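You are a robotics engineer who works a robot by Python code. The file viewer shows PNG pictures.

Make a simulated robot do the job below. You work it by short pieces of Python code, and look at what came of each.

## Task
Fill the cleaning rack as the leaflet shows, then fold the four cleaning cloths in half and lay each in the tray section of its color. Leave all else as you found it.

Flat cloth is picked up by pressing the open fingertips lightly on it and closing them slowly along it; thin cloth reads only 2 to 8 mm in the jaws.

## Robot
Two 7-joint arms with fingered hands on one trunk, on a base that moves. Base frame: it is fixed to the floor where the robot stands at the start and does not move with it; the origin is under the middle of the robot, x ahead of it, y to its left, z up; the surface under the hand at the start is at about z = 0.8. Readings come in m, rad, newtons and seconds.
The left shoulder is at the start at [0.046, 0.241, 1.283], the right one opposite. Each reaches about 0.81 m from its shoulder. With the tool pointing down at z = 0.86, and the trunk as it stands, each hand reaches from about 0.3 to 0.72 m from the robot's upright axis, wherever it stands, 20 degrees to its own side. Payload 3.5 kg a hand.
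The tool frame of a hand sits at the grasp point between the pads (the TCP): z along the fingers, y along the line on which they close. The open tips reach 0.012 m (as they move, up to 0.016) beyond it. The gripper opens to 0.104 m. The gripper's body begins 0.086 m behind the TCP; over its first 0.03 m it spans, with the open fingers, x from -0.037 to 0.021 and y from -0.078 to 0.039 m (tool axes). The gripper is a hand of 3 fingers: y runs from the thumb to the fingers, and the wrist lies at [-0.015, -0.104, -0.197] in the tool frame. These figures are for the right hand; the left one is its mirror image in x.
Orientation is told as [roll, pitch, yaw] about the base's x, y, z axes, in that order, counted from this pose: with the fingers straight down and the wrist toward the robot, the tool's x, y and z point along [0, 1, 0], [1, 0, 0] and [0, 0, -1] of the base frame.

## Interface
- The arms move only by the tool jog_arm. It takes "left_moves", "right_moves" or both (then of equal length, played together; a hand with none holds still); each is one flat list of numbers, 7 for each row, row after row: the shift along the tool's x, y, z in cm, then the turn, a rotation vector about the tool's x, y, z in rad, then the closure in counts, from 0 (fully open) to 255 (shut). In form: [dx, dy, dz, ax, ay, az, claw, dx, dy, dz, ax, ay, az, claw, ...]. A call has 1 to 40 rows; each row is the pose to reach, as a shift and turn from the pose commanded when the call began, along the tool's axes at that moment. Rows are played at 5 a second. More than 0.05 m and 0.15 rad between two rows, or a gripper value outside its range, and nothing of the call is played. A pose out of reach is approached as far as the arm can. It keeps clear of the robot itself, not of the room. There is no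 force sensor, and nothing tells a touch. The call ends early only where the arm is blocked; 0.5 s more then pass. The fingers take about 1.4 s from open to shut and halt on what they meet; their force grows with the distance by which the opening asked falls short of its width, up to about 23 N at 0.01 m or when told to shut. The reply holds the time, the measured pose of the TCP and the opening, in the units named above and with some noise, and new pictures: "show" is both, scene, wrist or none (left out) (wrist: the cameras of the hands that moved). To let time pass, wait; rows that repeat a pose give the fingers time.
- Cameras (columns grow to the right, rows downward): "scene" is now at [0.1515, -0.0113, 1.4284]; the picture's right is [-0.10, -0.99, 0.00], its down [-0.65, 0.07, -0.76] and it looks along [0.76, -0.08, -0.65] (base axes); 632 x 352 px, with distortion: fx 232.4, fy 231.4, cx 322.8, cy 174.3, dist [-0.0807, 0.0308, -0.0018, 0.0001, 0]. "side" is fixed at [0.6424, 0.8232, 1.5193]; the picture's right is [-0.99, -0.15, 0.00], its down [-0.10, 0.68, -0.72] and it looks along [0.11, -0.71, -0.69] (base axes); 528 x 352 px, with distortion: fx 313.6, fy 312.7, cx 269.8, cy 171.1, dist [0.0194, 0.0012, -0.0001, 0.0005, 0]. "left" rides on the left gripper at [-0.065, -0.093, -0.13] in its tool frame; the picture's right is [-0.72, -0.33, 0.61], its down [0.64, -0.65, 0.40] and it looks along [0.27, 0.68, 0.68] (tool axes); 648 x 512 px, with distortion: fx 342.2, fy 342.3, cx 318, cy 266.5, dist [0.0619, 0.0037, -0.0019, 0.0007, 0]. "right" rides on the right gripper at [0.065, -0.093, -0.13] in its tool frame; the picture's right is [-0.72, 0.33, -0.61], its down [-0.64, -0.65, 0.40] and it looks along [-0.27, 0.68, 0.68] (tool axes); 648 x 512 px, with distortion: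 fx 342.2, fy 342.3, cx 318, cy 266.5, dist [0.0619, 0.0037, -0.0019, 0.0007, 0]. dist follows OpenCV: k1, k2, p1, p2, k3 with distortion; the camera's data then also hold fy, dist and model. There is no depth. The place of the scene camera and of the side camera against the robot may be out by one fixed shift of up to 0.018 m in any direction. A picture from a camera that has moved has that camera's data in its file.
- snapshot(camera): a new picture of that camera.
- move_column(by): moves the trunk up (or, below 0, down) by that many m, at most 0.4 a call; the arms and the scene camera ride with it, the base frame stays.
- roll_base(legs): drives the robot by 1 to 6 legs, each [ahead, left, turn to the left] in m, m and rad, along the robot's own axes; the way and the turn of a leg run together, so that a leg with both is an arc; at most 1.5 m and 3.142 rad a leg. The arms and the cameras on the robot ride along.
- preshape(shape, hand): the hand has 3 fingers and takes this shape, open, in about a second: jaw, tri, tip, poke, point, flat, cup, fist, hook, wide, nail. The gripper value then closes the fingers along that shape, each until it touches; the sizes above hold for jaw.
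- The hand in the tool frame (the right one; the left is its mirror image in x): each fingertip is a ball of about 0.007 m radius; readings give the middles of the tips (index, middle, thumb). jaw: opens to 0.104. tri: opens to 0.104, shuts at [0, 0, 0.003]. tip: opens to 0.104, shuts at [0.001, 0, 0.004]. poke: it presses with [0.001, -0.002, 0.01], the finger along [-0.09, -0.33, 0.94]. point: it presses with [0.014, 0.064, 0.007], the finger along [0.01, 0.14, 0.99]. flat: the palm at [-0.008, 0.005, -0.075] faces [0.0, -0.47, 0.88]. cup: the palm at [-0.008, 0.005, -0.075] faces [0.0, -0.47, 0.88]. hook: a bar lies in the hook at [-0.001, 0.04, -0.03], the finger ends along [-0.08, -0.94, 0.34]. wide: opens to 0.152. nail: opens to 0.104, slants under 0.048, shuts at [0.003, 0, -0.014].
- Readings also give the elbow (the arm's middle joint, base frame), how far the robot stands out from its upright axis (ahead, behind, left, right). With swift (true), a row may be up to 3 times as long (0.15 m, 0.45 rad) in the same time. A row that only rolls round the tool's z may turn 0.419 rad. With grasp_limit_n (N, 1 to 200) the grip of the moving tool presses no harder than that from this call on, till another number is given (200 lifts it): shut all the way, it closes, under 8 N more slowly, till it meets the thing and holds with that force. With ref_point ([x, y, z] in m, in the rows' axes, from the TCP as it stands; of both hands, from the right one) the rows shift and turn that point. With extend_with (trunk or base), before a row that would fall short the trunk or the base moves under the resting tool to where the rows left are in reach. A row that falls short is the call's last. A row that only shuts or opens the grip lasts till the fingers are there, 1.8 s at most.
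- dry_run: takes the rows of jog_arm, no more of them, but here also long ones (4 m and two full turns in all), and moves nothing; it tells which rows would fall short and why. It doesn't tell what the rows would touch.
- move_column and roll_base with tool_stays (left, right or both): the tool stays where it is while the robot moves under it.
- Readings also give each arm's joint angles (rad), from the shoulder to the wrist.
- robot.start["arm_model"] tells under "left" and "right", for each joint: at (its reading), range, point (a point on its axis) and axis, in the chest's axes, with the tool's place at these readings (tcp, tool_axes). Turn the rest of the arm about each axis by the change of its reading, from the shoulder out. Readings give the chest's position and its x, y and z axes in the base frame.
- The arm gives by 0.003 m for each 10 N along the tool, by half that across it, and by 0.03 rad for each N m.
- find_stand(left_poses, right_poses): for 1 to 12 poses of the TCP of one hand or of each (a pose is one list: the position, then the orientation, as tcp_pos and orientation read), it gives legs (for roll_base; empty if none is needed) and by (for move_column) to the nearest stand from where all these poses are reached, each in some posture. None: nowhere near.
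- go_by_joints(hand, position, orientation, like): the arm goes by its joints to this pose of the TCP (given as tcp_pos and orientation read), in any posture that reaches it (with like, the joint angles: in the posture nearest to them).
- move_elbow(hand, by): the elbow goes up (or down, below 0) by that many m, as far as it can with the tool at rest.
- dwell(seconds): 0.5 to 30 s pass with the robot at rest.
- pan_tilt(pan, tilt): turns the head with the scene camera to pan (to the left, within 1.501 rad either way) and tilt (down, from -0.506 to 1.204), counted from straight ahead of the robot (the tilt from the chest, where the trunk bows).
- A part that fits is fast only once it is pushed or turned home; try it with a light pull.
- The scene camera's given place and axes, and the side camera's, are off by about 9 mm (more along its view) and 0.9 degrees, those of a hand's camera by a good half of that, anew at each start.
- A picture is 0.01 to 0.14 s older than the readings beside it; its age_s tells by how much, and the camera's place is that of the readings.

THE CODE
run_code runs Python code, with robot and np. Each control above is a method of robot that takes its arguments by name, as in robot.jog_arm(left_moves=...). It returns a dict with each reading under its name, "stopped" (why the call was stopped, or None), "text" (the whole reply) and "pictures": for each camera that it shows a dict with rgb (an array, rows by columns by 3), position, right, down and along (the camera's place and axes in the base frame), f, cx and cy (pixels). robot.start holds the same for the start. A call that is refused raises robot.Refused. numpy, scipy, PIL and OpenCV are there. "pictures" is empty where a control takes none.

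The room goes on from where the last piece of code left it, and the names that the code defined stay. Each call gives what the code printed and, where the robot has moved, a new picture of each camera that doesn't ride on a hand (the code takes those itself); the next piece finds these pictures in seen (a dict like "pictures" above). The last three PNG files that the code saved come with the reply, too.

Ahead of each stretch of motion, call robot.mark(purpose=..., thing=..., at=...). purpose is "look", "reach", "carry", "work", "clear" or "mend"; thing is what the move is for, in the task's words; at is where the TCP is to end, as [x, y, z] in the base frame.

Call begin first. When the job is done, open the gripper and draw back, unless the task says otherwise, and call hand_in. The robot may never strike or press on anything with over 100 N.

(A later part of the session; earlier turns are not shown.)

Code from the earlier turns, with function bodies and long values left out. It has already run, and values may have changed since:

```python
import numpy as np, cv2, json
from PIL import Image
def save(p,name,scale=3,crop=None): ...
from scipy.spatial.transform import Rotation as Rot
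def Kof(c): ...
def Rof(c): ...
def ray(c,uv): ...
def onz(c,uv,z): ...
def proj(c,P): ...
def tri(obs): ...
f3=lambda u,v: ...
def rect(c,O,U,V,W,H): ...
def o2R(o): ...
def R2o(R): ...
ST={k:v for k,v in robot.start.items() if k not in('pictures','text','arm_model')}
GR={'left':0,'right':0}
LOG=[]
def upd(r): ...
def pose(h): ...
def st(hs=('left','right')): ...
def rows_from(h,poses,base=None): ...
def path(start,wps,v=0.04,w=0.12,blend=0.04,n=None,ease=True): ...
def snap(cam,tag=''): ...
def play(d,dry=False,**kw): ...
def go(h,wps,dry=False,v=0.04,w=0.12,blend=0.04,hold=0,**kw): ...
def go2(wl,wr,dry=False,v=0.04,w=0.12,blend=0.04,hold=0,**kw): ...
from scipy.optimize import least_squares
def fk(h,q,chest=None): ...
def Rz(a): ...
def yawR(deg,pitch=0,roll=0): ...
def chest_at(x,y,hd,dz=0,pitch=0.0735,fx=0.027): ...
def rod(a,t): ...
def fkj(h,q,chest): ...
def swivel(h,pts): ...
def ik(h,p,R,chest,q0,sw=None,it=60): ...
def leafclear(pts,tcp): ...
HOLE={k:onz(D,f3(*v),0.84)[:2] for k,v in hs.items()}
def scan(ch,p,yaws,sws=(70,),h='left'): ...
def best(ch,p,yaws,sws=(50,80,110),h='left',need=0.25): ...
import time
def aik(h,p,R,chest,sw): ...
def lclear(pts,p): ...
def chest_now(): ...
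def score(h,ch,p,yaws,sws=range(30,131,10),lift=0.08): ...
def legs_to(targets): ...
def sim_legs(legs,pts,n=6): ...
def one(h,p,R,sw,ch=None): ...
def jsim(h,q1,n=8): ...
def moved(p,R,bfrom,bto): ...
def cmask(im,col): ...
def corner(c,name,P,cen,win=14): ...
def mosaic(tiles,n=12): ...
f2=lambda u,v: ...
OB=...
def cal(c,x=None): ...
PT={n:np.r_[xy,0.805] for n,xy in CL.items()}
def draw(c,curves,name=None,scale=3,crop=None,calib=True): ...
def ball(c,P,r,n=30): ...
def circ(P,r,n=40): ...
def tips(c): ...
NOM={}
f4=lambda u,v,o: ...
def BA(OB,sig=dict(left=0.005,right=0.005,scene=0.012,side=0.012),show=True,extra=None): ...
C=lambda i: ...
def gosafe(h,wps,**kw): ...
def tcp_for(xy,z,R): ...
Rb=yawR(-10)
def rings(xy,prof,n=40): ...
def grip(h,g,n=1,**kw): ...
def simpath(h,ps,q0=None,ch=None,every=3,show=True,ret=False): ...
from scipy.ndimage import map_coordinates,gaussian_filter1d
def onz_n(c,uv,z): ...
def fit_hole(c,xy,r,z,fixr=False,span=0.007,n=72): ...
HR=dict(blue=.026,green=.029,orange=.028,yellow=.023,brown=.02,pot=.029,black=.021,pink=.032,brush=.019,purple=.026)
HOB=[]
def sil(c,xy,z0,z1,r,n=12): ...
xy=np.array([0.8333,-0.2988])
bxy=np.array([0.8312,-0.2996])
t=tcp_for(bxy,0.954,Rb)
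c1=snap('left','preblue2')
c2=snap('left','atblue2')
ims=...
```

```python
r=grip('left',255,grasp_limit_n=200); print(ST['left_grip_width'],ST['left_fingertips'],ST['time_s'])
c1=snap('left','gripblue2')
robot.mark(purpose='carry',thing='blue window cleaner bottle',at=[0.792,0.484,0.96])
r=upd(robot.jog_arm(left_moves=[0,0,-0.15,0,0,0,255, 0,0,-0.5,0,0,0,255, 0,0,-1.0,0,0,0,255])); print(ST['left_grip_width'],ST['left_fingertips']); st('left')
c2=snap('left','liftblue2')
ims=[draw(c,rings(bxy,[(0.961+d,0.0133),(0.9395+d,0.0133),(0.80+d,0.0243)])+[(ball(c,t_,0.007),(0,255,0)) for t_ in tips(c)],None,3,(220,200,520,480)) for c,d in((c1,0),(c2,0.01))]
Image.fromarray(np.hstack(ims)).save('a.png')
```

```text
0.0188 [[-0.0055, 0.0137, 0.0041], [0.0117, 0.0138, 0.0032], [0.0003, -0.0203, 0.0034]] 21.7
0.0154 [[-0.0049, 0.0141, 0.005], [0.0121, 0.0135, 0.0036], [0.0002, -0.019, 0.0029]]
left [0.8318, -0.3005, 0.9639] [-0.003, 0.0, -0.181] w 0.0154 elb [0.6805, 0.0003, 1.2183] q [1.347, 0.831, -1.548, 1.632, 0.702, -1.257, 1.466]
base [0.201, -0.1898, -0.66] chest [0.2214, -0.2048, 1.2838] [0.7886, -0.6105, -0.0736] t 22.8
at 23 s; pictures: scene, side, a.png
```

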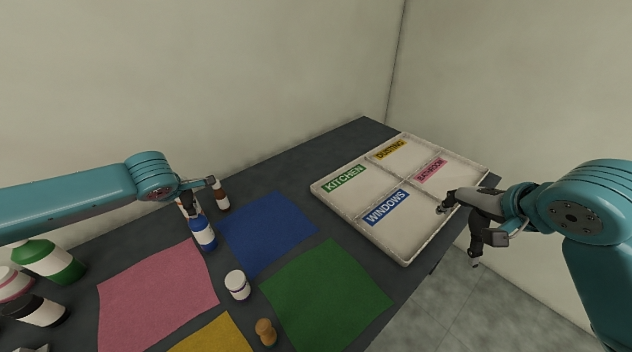

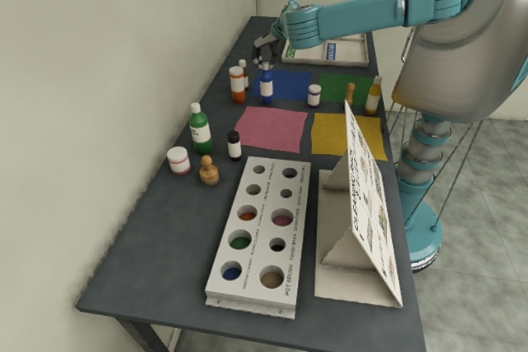

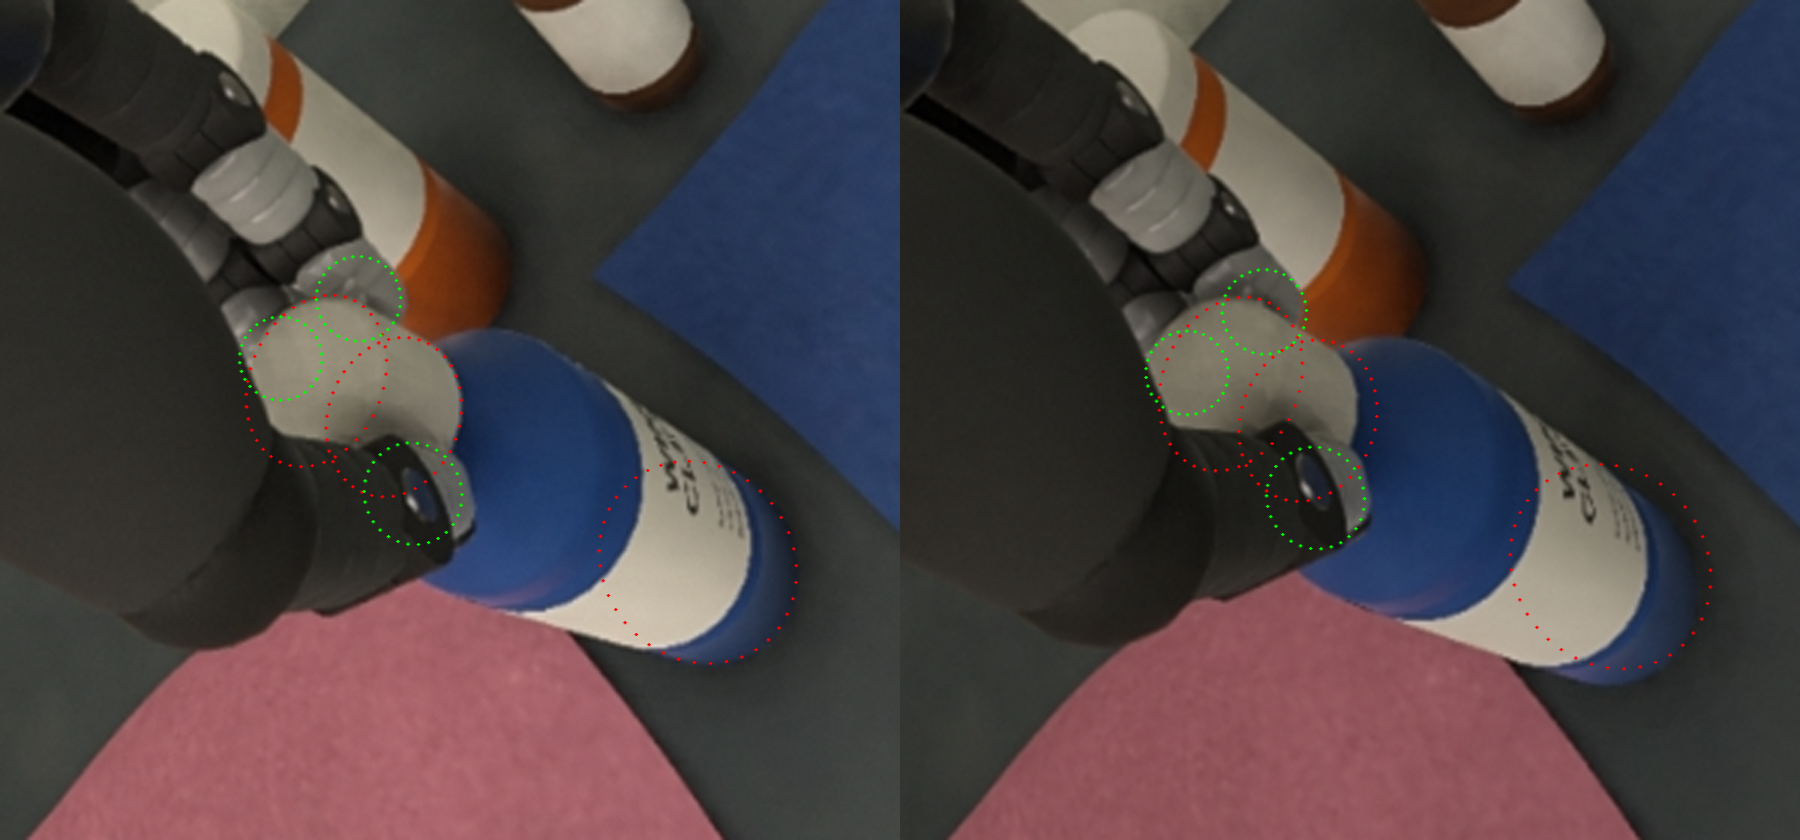

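```python
def edges_along(c,P,N,span=5,minv=6):
    """P: predicted pixels, N: unit normals in the picture. strongest colour edge near each"""
    im=c['rgb'].astype(float); H,W=im.shape[:2]; s=np.arange(-span,span+.01,0.25); out=[]
    for j,(p,n) in enumerate(zip(P,N)):
        uv=p+np.outer(s,n)
        if uv.min()<1 or uv[:,0].max()>W-2 or uv[:,1].max()>H-2: continue
        v=np.array([map_coordinates(im[...,k],[uv[:,1],uv[:,0]],order=1) for k in range(3)])
        d=np.linalg.norm(gaussian_filter1d(v,2,axis=1,order=1),axis=0)*4; i=np.argmax(d*np.exp(-(s/span)**2*0.5))
        while 0<i<len(s)-1 and max(d[i-1],d[i+1])>d[i]: i+=1 if d[i+1]>d[i-1] else -1
        if i in(0,len(s)-1) or d[i]<minv: continue
        o=0.5*(d[i-1]-d[i+1])/(d[i-1]-2*d[i]+d[i+1]); out.append((j,p+(s[i]+o*0.25)*n))
    return out
def arc(cc,cen,r,axis=(0,0,1),frac=0.9,n=25,far=False,full=False):
    a=np.array(axis,float); a/=np.linalg.norm(a); d=cc['position']-cen; d=d-a*(d@a); L=np.linalg.norm(d); d/=L; e=np.cross(a,d)
    lim=np.arccos(min(r/L,0.9)); t=np.linspace(-lim,lim,n)*frac
    if far: t=np.pi+np.linspace(-1,1,n)*(np.pi-lim)*frac
    if full: t=np.linspace(-np.pi,np.pi,n,endpoint=False)
    return cen+r*(np.outer(np.cos(t),d)+np.outer(np.sin(t),e))
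def normals(uv):
    T=np.gradient(uv,axis=0); T/=np.linalg.norm(T,axis=1)[:,None]; return np.c_[T[:,1],-T[:,0]]
def fit_model(views,curves,x0,spans=(6,3,2),prior=None,verbose=True):
    """curves(x,cc,k)-> list of 3D polylines seen in view k"""
    x=np.array(x0,float); cs=[cal(c) for c in views]
    for sp in spans:
        data=[]
        for k,(c,cc) in enumerate(zip(views,cs)):
            for m,P in enumerate(curves(x,cc,k)):
                uv=proj(cc,P); N=normals(uv); E=edges_along(c,uv,N,sp)
                if E: j=[e[0] for e in E]; data.append((k,m,j,np.array([e[1] for e in E]),N[j]))
        def f(x):
            cv=[curves(x,cc,k) for k,cc in enumerate(cs)]
            r=[((proj(cs[k],cv[k][m][j])-E)*N).sum(1)/0.4 for k,m,j,E,N in data]
            if prior is not None: r.append(prior(x))
            return np.concatenate(r)
        so=least_squares(f,x,loss='cauchy',x_scale=0.001); x=so.x
    if verbose: e=np.abs(so.fun)*0.4; print('n',len(e),'med px %.2f'%np.median(e),'inl',(e<0.8).sum())
    return x
print([(i,c['cam'],c['tag']) for i,c in enumerate(LOG) if i>15])
V=[LOG[i] for i in(9,5,10,14)]
def cur(x,cc,k):
    xy=x[:2]; return [arc(cc,np.r_[xy,x[3]],x[2]),arc(cc,np.r_[xy,x[4]],x[2]),arc(cc,np.r_[xy,x[6]],x[5]),arc(cc,np.r_[xy,x[7]],x[5],far=True)]
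xb=fit_model(V,cur,[0.8312,-0.2996,0.0243,0.832,0.895,0.0133,0.9395,0.961],spans=(10,5,3,2)); print(xb)
ims=[]
for c in V:
    uv=proj(cal(c),[*xb[:2],0.9])[0].astype(int); x0=int(np.clip(uv[0]-90,0,648-180)); y0=int(np.clip(uv[1]-90,0,512-180))
    ims.append(draw(c,cur(xb,cal(c),0),scale=4,crop=(x0,y0,x0+180,y0+180)))
Image.fromarray(mosaic(ims,2)).save('a.png')
```

```text
[(16, 'left', 'carryblue'), (17, 'side', 'carryblue'), (18, 'scene', 'afterslip'), (19, 'left', 'preblue2'), (20, 'left', 'atblue2'), (21, 'side', 'atblue2'), (22, 'left', 'gripblue2'), (23, 'left', 'liftblue2')]
n 368 med px 0.29 inl 344
[ 0.8314 -0.2997  0.0244  0.8367  0.8958  0.0134  0.9407  0.9614]
at 23 s; pictures: a.png
```

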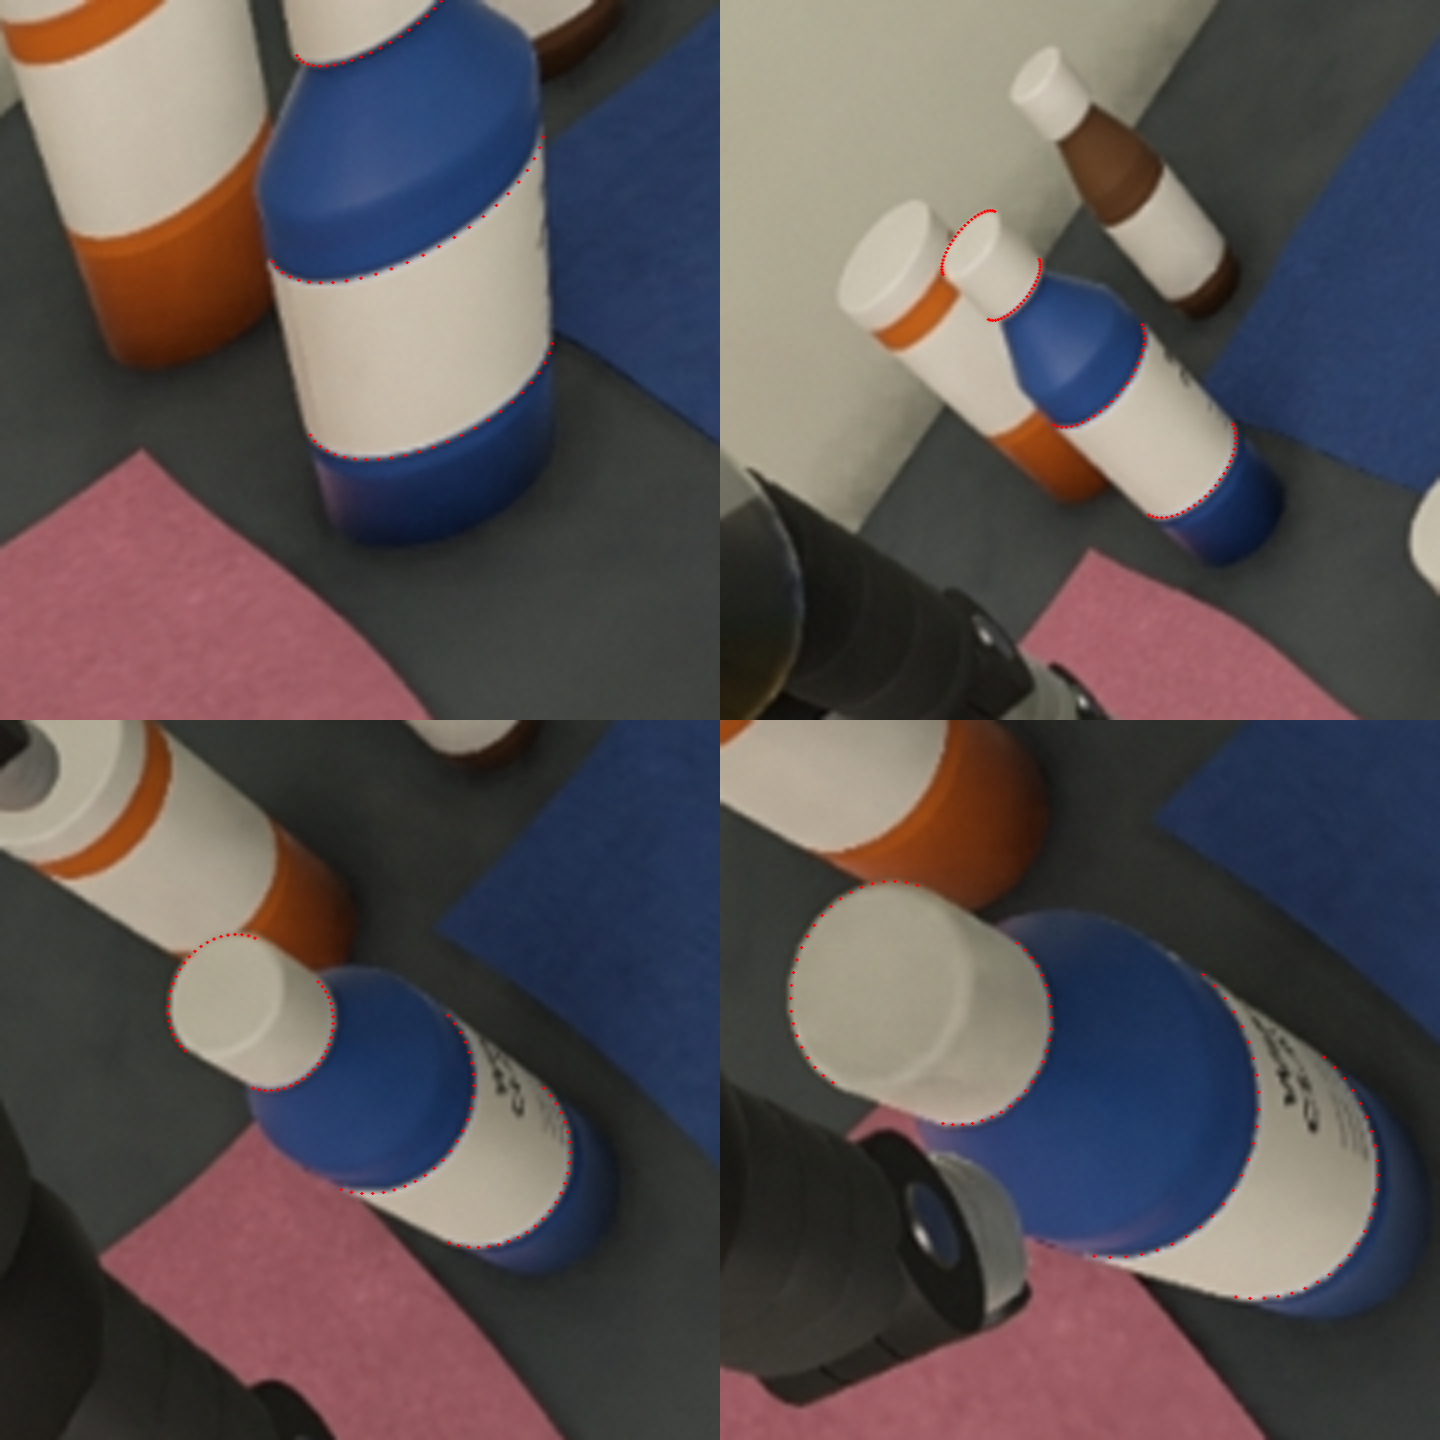

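```python
ZT=0.7995
MOD={'blue':dict(rings=[(xb[3]-ZT,xb[2],0),(xb[4]-ZT,xb[2],0),(xb[6]-ZT,xb[5],0),(xb[7]-ZT,xb[5],1)],h=xb[7]-ZT,r=0.024)}
def item_curves(m,x,cc):
    a=np.array([x[3]*10,x[4]*10,1.]); a/=np.linalg.norm(a)
    return [arc(cc,x[:3]+a*z,r,a,far=bool(f)) for z,r,f in m['rings']]
def fit_item(c,k,b0,tilt0=(0,0),sz=0.0007,spans=(9,5,3,2),verbose=True):
    m=MOD[k]; x=fit_model([c],lambda x,cc,_:item_curves(m,x,cc),np.r_[b0,np.array(tilt0)/10],spans=spans,prior=lambda x:np.array([(x[2]-b0[2])/sz]*4),verbose=verbose)
    a=np.array([x[3]*10,x[4]*10,1.]); return x,a/np.linalg.norm(a)
for i,dz in((22,0),(23,0.0095)):
    x,a=fit_item(LOG[i],'blue',np.r_[xb[:2],ZT+dz]); p,R=LOG[i]['tcp']; print(x,a,'tool',R.T@(x[:3]-p),R.T@a)
# keep track of the commanded pose
CMD={}
def meas(h): return np.array(ST[h+'_tcp_pos'],float),o2R(ST[h+'_orientation'])
def pose(h): return CMD.get(h) or meas(h)
def play(d,dry=False,trust=0.3,**kw):
    args={h+'_moves':rows_from(h,ps) for h,ps in d.items()}
    if dry:
        r=robot.dry_run(**args); print(r['text']); return r
    r=upd(robot.jog_arm(**args,**kw))
    for h,ps in d.items():
        GR[h]=float(round(ps[-1][2])); pm,Rm=meas(h); p,R=ps[-1][:2]
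        if r['stopped'] or 'out of reach' in r['text']: CMD.pop(h,None); continue
        CMD[h]=(p+trust*(pm-p),R@Rot.from_rotvec(trust*Rot.from_matrix(R.T@Rm).as_rotvec()).as_matrix())
    return r
def snap(cam,tag=''):
    p=dict(robot.snapshot(camera=cam)['pictures'][cam]); p['cam']=cam; p['tag']=tag
    if cam in('left','right'): p['tcp']=meas(cam)
    p['st']=dict(ST); LOG.append(p); return p
for k in HOLE: HOLE[k]=PT['h_'+k][:2].copy()
ZR=0.8387
HR=dict(blue=.0249,green=.0301,orange=.0273,yellow=.0218,brown=.0189,pot=.0284,black=.0204,pink=.0305,brush=.0175,purple=.0233)
bt=R.T@(x[:3]-p); at=R.T@a
def upright(at,yaw):
    R=yawR(yaw); v=R@at; ax=np.cross(v,[0,0,1]); return Rot.from_rotvec(ax).as_matrix()@R
Rh=upright(at,50); tgt=np.r_[HOLE['blue'],ZR+0.012]-Rh@bt; print(tgt,R2o(Rh))
```

```text
n 88 med px 0.17 inl 76
[ 0.8304 -0.3002  0.8    -0.0002  0.0003] [-0.0016  0.0029  1.    ] tool [ 0.0027 -0.0013  0.1547] [-0.0004 -0.0021 -1.    ]
n 86 med px 0.20 inl 76
[ 0.8304 -0.2945  0.8092  0.0019 -0.0019] [ 0.0191 -0.0194  0.9996] tool [ 0.0061 -0.0024  0.1547] [-0.0186  0.0223 -0.9996]
[0.7939 0.4807 1.0055] [-0.0186 -0.0223  0.8729]
at 23 s; pictures: none, as the robot has not moved
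```

```python
p=pose('left')[0]
r=gosafe('left',[(p+[0,0,0.065],),([0.785,0,1.04],upright(at,20)),(tgt+[0,-0.05,0.02],Rh),(tgt,Rh)],v=0.035); st('left')
time.sleep(0.3)
c=snap('left','overblue'); d=snap('side','overblue')
p,R=c['tcp']; x,a=fit_item(c,'blue',p+R@bt,(R@-at)[:2]*-1); print(x,a,'tool',R.T@(x[:3]-p),R.T@a)
draw(c,item_curves(MOD['blue'],x,cal(c))+[(circ([*HOLE[k],ZR],HR[k]),(0,255,0)) for k in HOLE]+[(circ(x[:3],0.024),(255,255,0))],'a.png',4,(288,232,648,512));
```

```text
left [0.7916, 0.4792, 1.0028] [-0.019, -0.02, 0.874] w 0.0159 elb [0.4853, 0.2618, 1.2782] q [1.569, 1.97, -1.96, 0.878, 1.532, -0.639, 0.613]
base [0.201, -0.1898, -0.66] chest [0.2209, -0.2048, 1.2849] [0.7886, -0.6106, -0.0733] t 28.5
n 87 med px 0.14 inl 74
[ 0.7914  0.4848  0.8484 -0.0006 -0.0003] [-0.0058 -0.0033  1.    ] tool [0.0066 0.0011 0.1544] [-0.0166  0.0137 -0.9998]
at 29 s; pictures: scene, side, a.png
```

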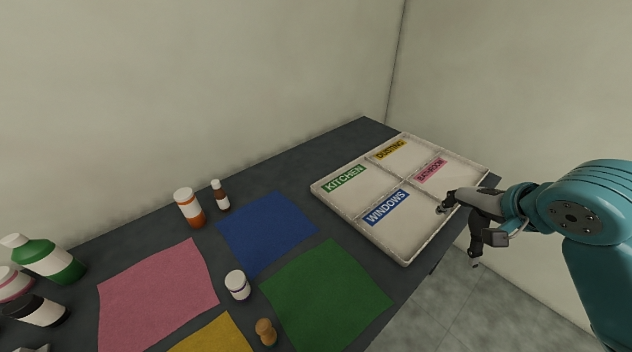

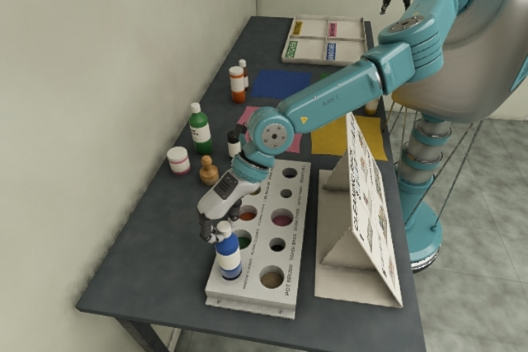

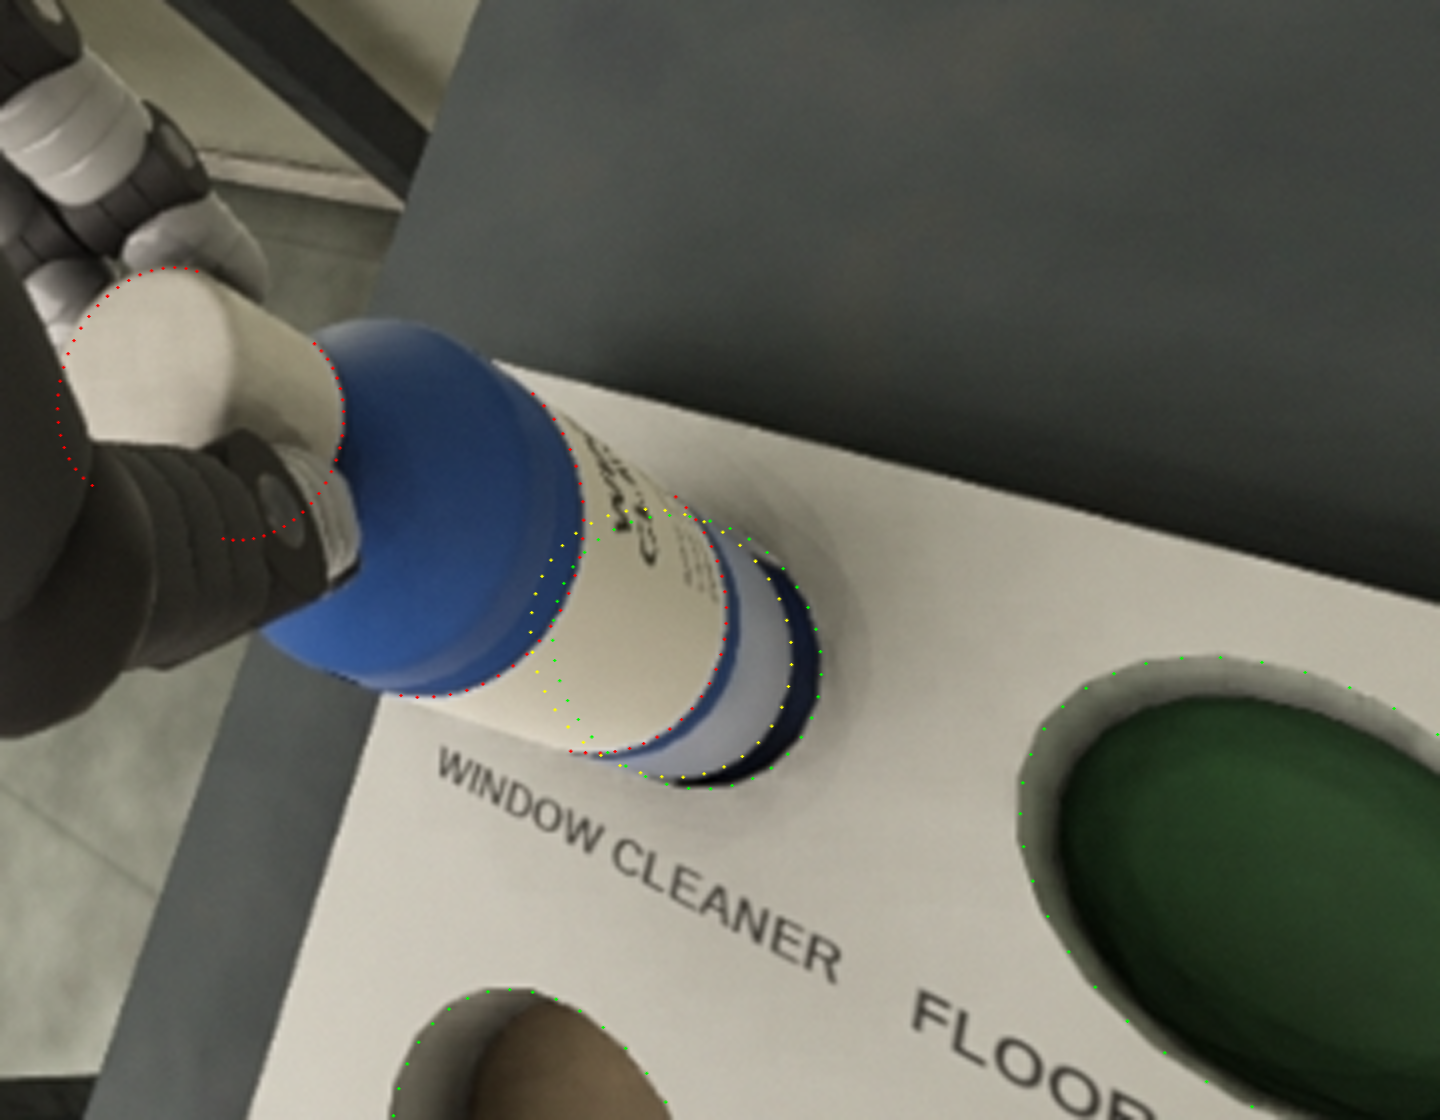

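```python
def fit_rack(c,full=(),near=(),spans=(6,3,2)):
    def cv(x,cc,_):
        return [arc(cc,np.r_[HOLE[k],ZR]+x,HR[k],full=True,n=50) for k in full]+[arc(cc,np.r_[HOLE[k],ZR]+x,HR[k],frac=0.7) for k in near]
    return fit_model([c],cv,np.zeros(3),spans=spans,prior=lambda x:x/np.array([0.003,0.003,0.001]))
o=fit_rack(c,full=('green','black'),near=('blue',)); print(o)
err=np.r_[HOLE['blue'],ZR]+o-x[:3]; print('err',err)
def rel(h,steps,g=None,**kw):
    """small world shifts from the commanded pose, one per row"""
    p,R=pose(h); return play({h:[(p+np.array(s),R,GR[h] if g is None else g) for s in steps]},trust=0,**kw)
e=np.r_[err[:2],0]
r=rel('left',[e+[0,0,-0.002],e+[0,0,-0.006],e+[0,0,-0.010],e+[0,0,-0.014],e+[0,0,-0.018]]); st('left')
def look_item(k,tag,scale=3):
    global bt,at
    c=snap('left',tag); p,R=c['tcp']; x,a=fit_item(c,k,p+R@bt,(R@at)[:2]); print('item',x[:3],'axis',a,'tool',R.T@(x[:3]-p),R.T@a)
    draw(c,item_curves(MOD[k],x,cal(c))+[(circ([*HOLE[j],ZR],HR[j]),(0,255,0)) for j in HOLE]+[(circ(x[:3],MOD[k]['r']),(255,255,0))],'a.png',scale,(248,200,648,512))
    return c,x,a
c,x,a=look_item('blue','inblue')
```

```text
n 57 med px 0.13 inl 57
[ 0.0001  0.0006 -0.0011]
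err [ 0.0008 -0.0007 -0.0108]
left [0.7915, 0.4798, 0.9849] [-0.019, -0.024, 0.878] w 0.0159 elb [0.488, 0.256, 1.2726] q [1.613, 1.953, -2.058, 0.859, 1.552, -0.592, 0.627]
base [0.201, -0.1898, -0.66] chest [0.2209, -0.2047, 1.2849] [0.7886, -0.6105, -0.0733] t 30.7
n 86 med px 0.14 inl 77
item [0.7897 0.4826 0.8305] axis [-0.0063  0.0006  1.    ] tool [ 0.0061 -0.0027  0.1543] [-0.0138  0.0204 -0.9997]
at 31 s; pictures: scene, side, a.png
```

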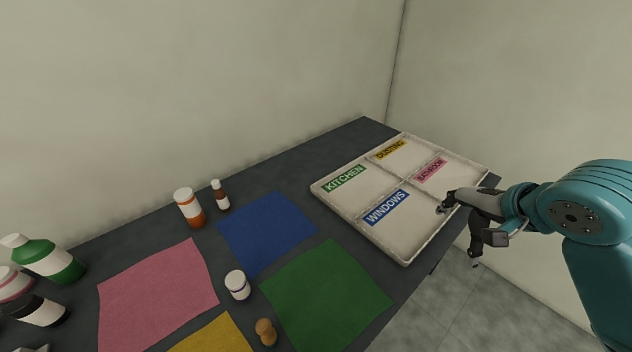

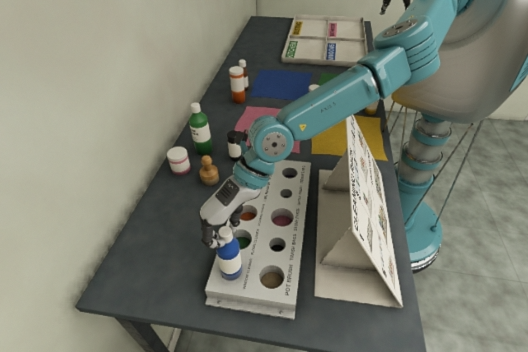

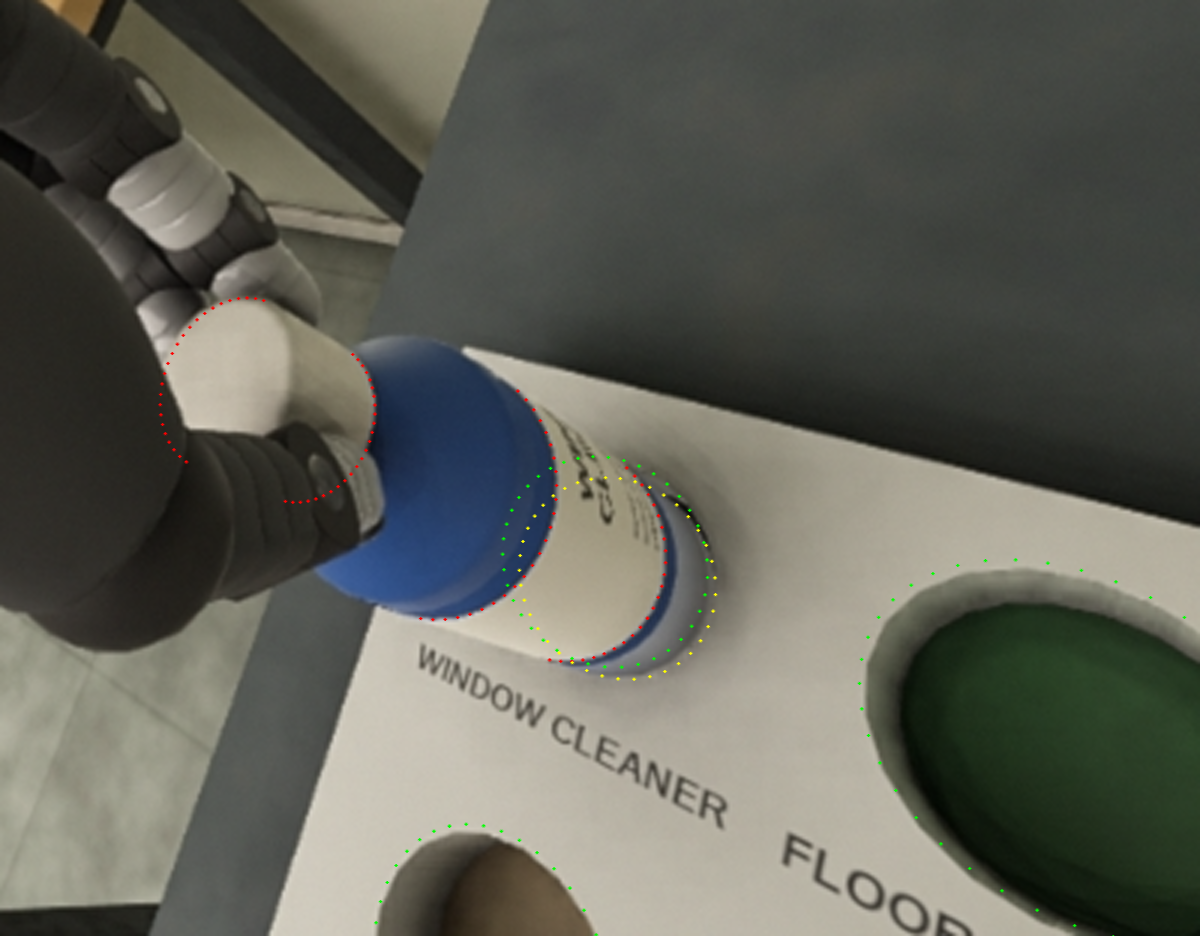

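```python
def floor_z(c,k,z0=0.805):
    cv=lambda x,cc,_:[arc(cc,np.r_[HOLE[k],x[0]],HR[k],far=True,frac=0.45)]
    return fit_model([c],cv,[z0],spans=(8,4,2))
for k in('yellow','orange','brown','pink'): print(k,floor_z(LOG[16],k,0.81))
for k in('green','blue','pot','pink','orange'): print(k,floor_z(LOG[3],k,0.81))
draw(LOG[16],[circ([*HOLE[k],0.81],HR[k]) for k in HOLE],'a.png',3,(180,320,648,512));
```

```text
n 25 med px 0.22 inl 25
yellow [0.8062]
n 25 med px 0.25 inl 25
orange [0.806]
n 25 med px 0.17 inl 25
brown [0.8028]
n 24 med px 0.54 inl 18
pink [0.8168]
n 25 med px 0.10 inl 25
green [0.805]
n 25 med px 0.06 inl 25
blue [0.8057]
n 25 med px 0.06 inl 25
pot [0.8382]
n 25 med px 0.13 inl 25
pink [0.8377]
n 25 med px 0.09 inl 25
orange [0.8066]
at 31 s; pictures: a.png
```

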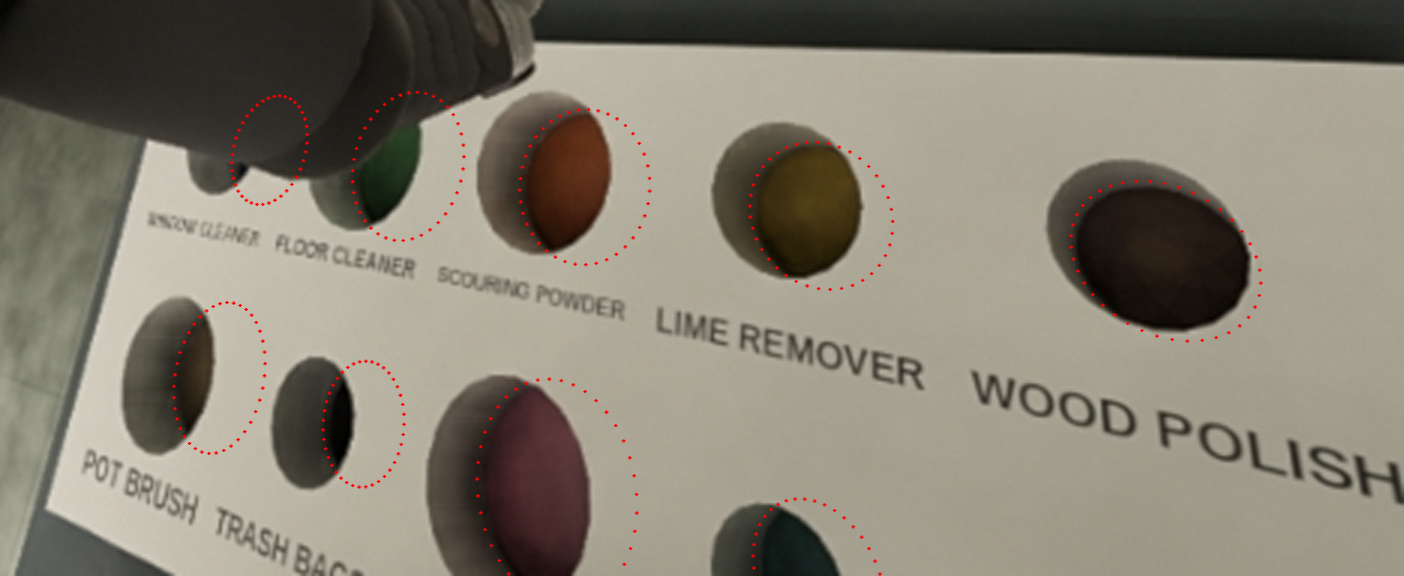

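```python
r=rel('left',[[0,0,-z] for z in(0.006,0.013,0.019,0.023,0.026)]); st('left'); print(pose('left')[0])
c,x,a=look_item('blue','homeblue'); print(fit_rack(c,full=('green','black')))
save(snap('side','homeblue'),'b.png',7,(180,190,310,320))
```

```text
left [0.7922, 0.4782, 0.9628] [-0.021, -0.025, 0.875] w 0.016 elb [0.5006, 0.2515, 1.2635] q [1.712, 1.915, -2.222, 0.799, 1.606, -0.529, 0.611]
base [0.201, -0.1898, -0.662] chest [0.2208, -0.2059, 1.2851] [0.7886, -0.6105, -0.0732] t 32.0
[0.794  0.4796 0.9607]
n 86 med px 0.15 inl 77
item [0.7916 0.4823 0.8079] axis [-0.0051 -0.005   1.    ] tool [ 0.0064 -0.0011  0.1548] [-0.0203  0.0179 -0.9996]
n 32 med px 0.13 inl 32
[ 0.0005 -0.001  -0.0017]
at 32 s; pictures: scene, side, a.png, b.png
```

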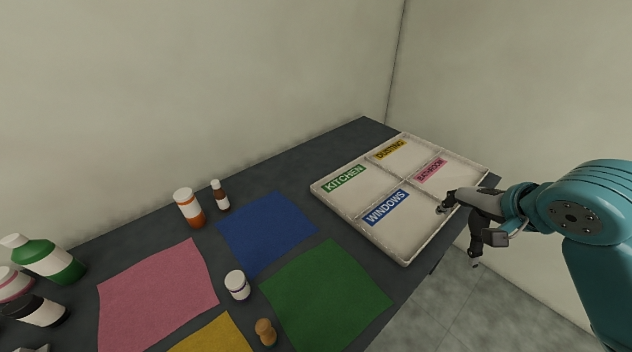

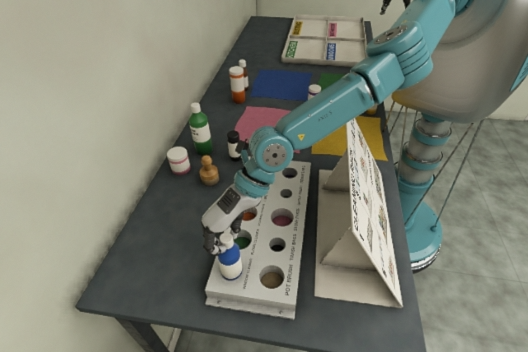

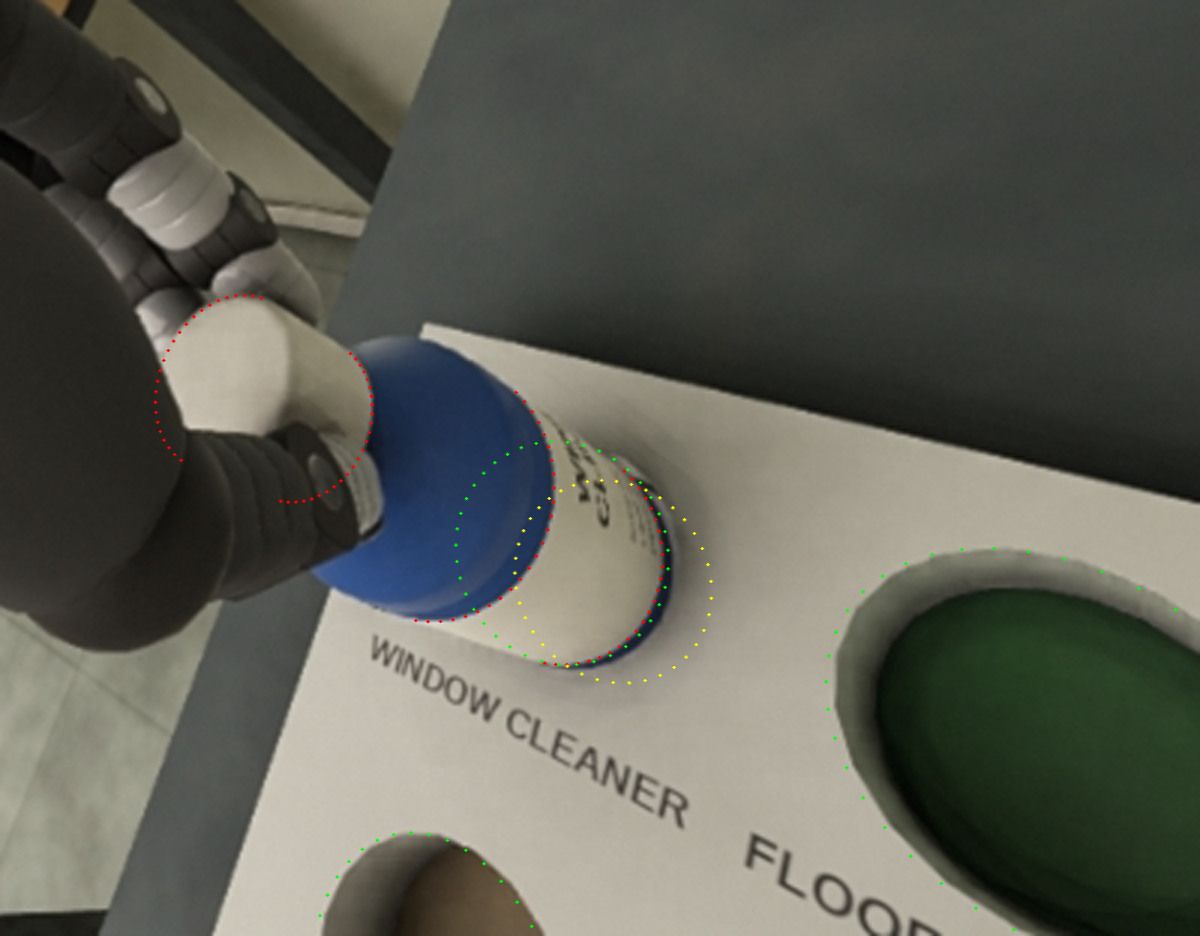

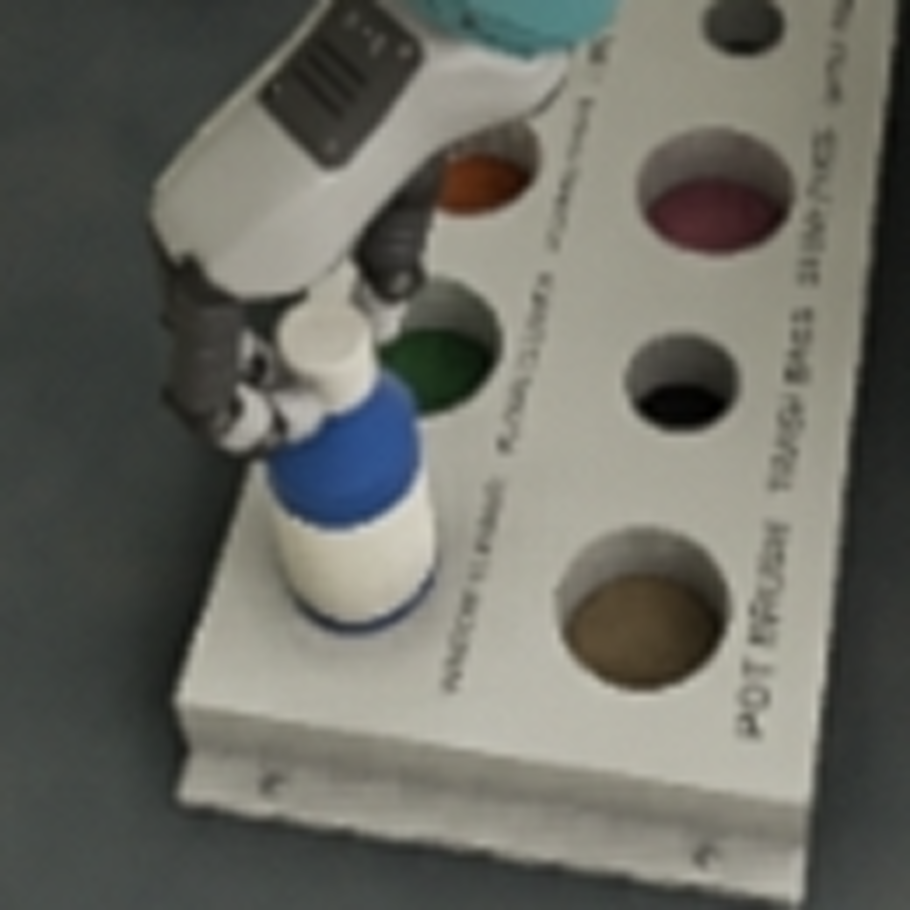

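```python
robot.mark(purpose='work',thing='blue window cleaner bottle',at=[0.792,0.478,0.966])
r=rel('left',[[0,0,z] for z in(0.004,0.006,0.008)]); st('left'); print(pose('left')[0])
c,x,a=look_item('blue','pullblue'); o=fit_rack(c,full=('green','black'));print(o,x[:3]-o)
```

```text
left [0.7912, 0.4799, 0.9669] [-0.019, -0.024, 0.873] w 0.0159 elb [0.4984, 0.2527, 1.2636] q [1.686, 1.925, -2.178, 0.812, 1.595, -0.546, 0.609]
base [0.201, -0.1898, -0.66] chest [0.2198, -0.2052, 1.2841] [0.7886, -0.6105, -0.0733] t 32.9
[0.794  0.4796 0.9687]
n 86 med px 0.13 inl 78
item [0.792  0.4832 0.8123] axis [-0.0106  0.0033  0.9999] tool [ 0.0044 -0.0007  0.1546] [-0.0088  0.0197 -0.9998]
n 31 med px 0.18 inl 31
[ 0.0009 -0.0005 -0.0009] [0.7911 0.4836 0.8132]
at 33 s; pictures: scene, side, a.png
```

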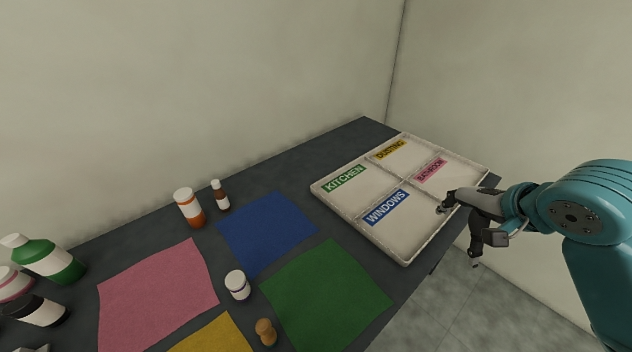

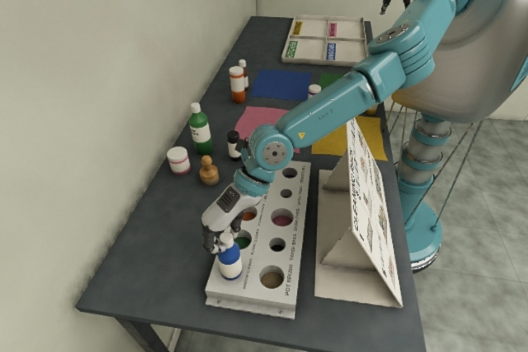

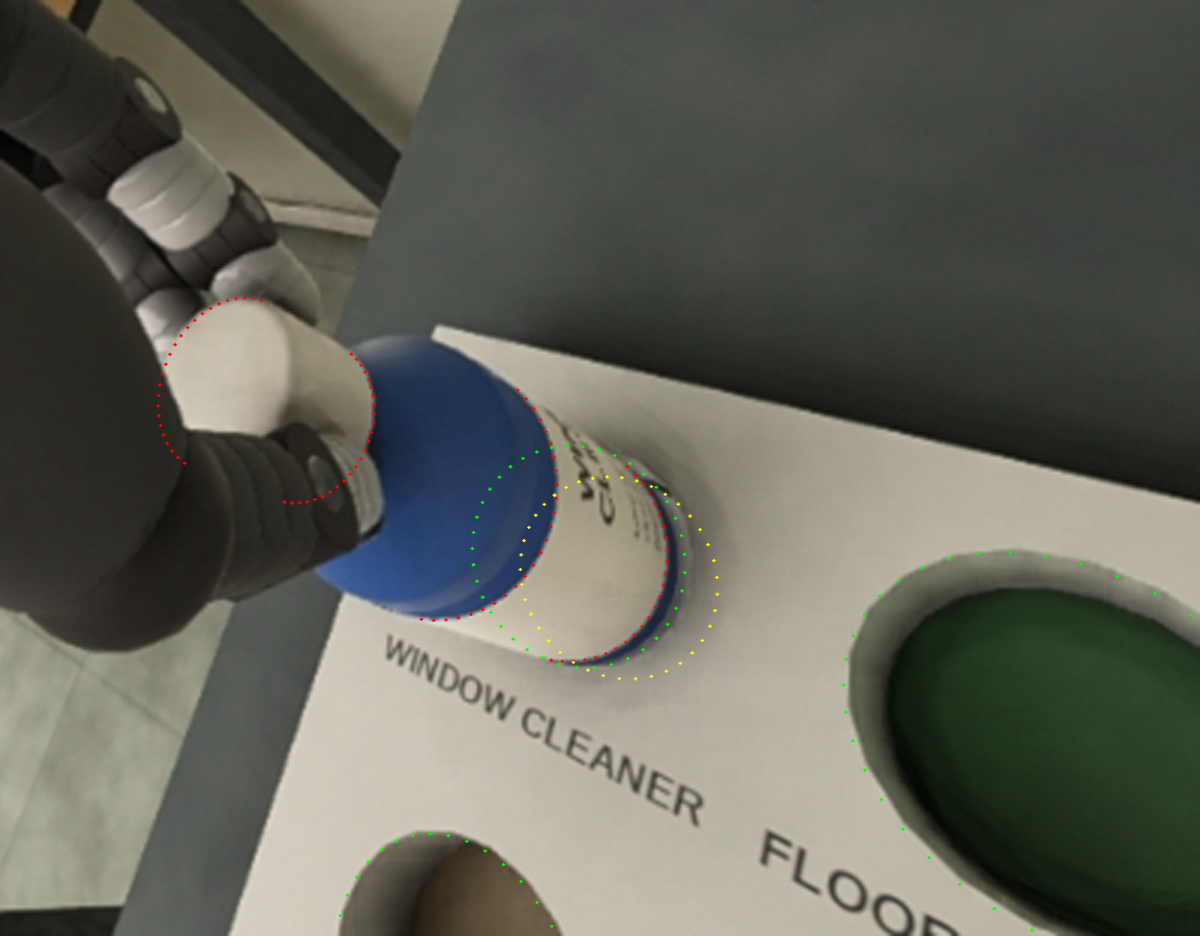

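```python
robot.mark(purpose='work',thing='blue window cleaner bottle',at=[0.792,0.479,0.961])
r=rel('left',[[0,0,-z] for z in(0.005,0.009,0.012,0.013)]); st('left'); print(pose('left')[0])
c,x,a=look_item('blue','press2blue'); o=fit_rack(c,full=('green','black'));print(o,x[:3]-o)
```

```text
left [0.7941, 0.4783, 0.9614] [-0.024, -0.029, 0.872] w 0.0162 elb [0.5003, 0.2503, 1.2586] q [1.742, 1.906, -2.25, 0.777, 1.625, -0.525, 0.59]
base [0.201, -0.1898, -0.66] chest [0.2189, -0.2072, 1.2843] [0.7887, -0.6105, -0.0732] t 34.0
[0.794  0.4796 0.9557]
n 87 med px 0.21 inl 74
item [0.792  0.4821 0.8075] axis [-0.0005  0.0015  1.    ] tool [ 0.0078 -0.0029  0.1538] [-0.0227  0.0298 -0.9993]
n 31 med px 0.22 inl 31
[ 0.0007 -0.001  -0.0008] [0.7913 0.4831 0.8083]
at 34 s; pictures: scene, side, a.png
```

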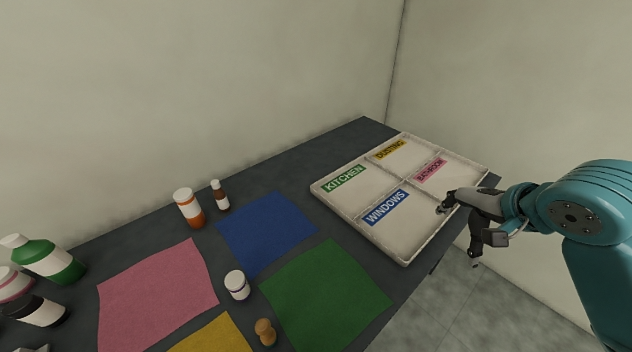

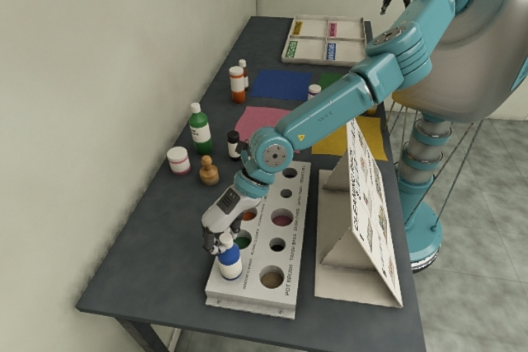

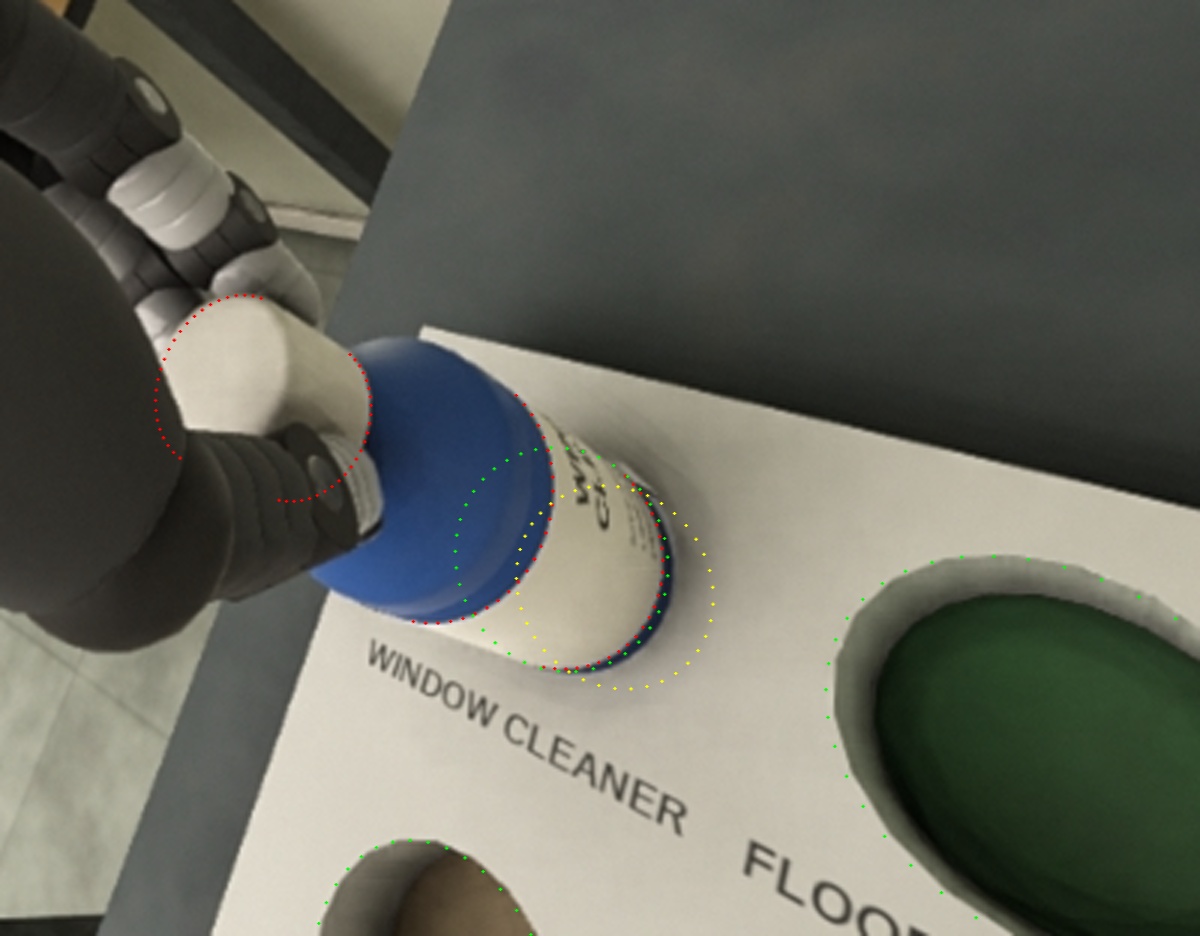

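```python
r=rel('left',[[0,0,z] for z in(0.007,0.010,0.0125)]); st('left'); print(pose('left')[0])
c,x,a=look_item('blue','pull2blue'); o=fit_rack(c,full=('green','black'));print(o,x[:3]-o)
```

```text
left [0.7925, 0.4793, 0.9659] [-0.02, -0.022, 0.874] w 0.0156 elb [0.4966, 0.2507, 1.2637] q [1.688, 1.923, -2.185, 0.812, 1.597, -0.545, 0.613]
base [0.201, -0.1898, -0.66] chest [0.2214, -0.2052, 1.2852] [0.7886, -0.6105, -0.0734] t 34.8
[0.794  0.4796 0.9682]
n 88 med px 0.21 inl 79
item [0.7929 0.4823 0.8115] axis [-0.0128  0.0017  0.9999] tool [ 0.0047 -0.0009  0.1543] [-0.0092  0.0151 -0.9998]
n 31 med px 0.18 inl 31
[ 0.0016 -0.0013 -0.0002] [0.7913 0.4835 0.8117]
at 35 s; pictures: scene, side, a.png
```

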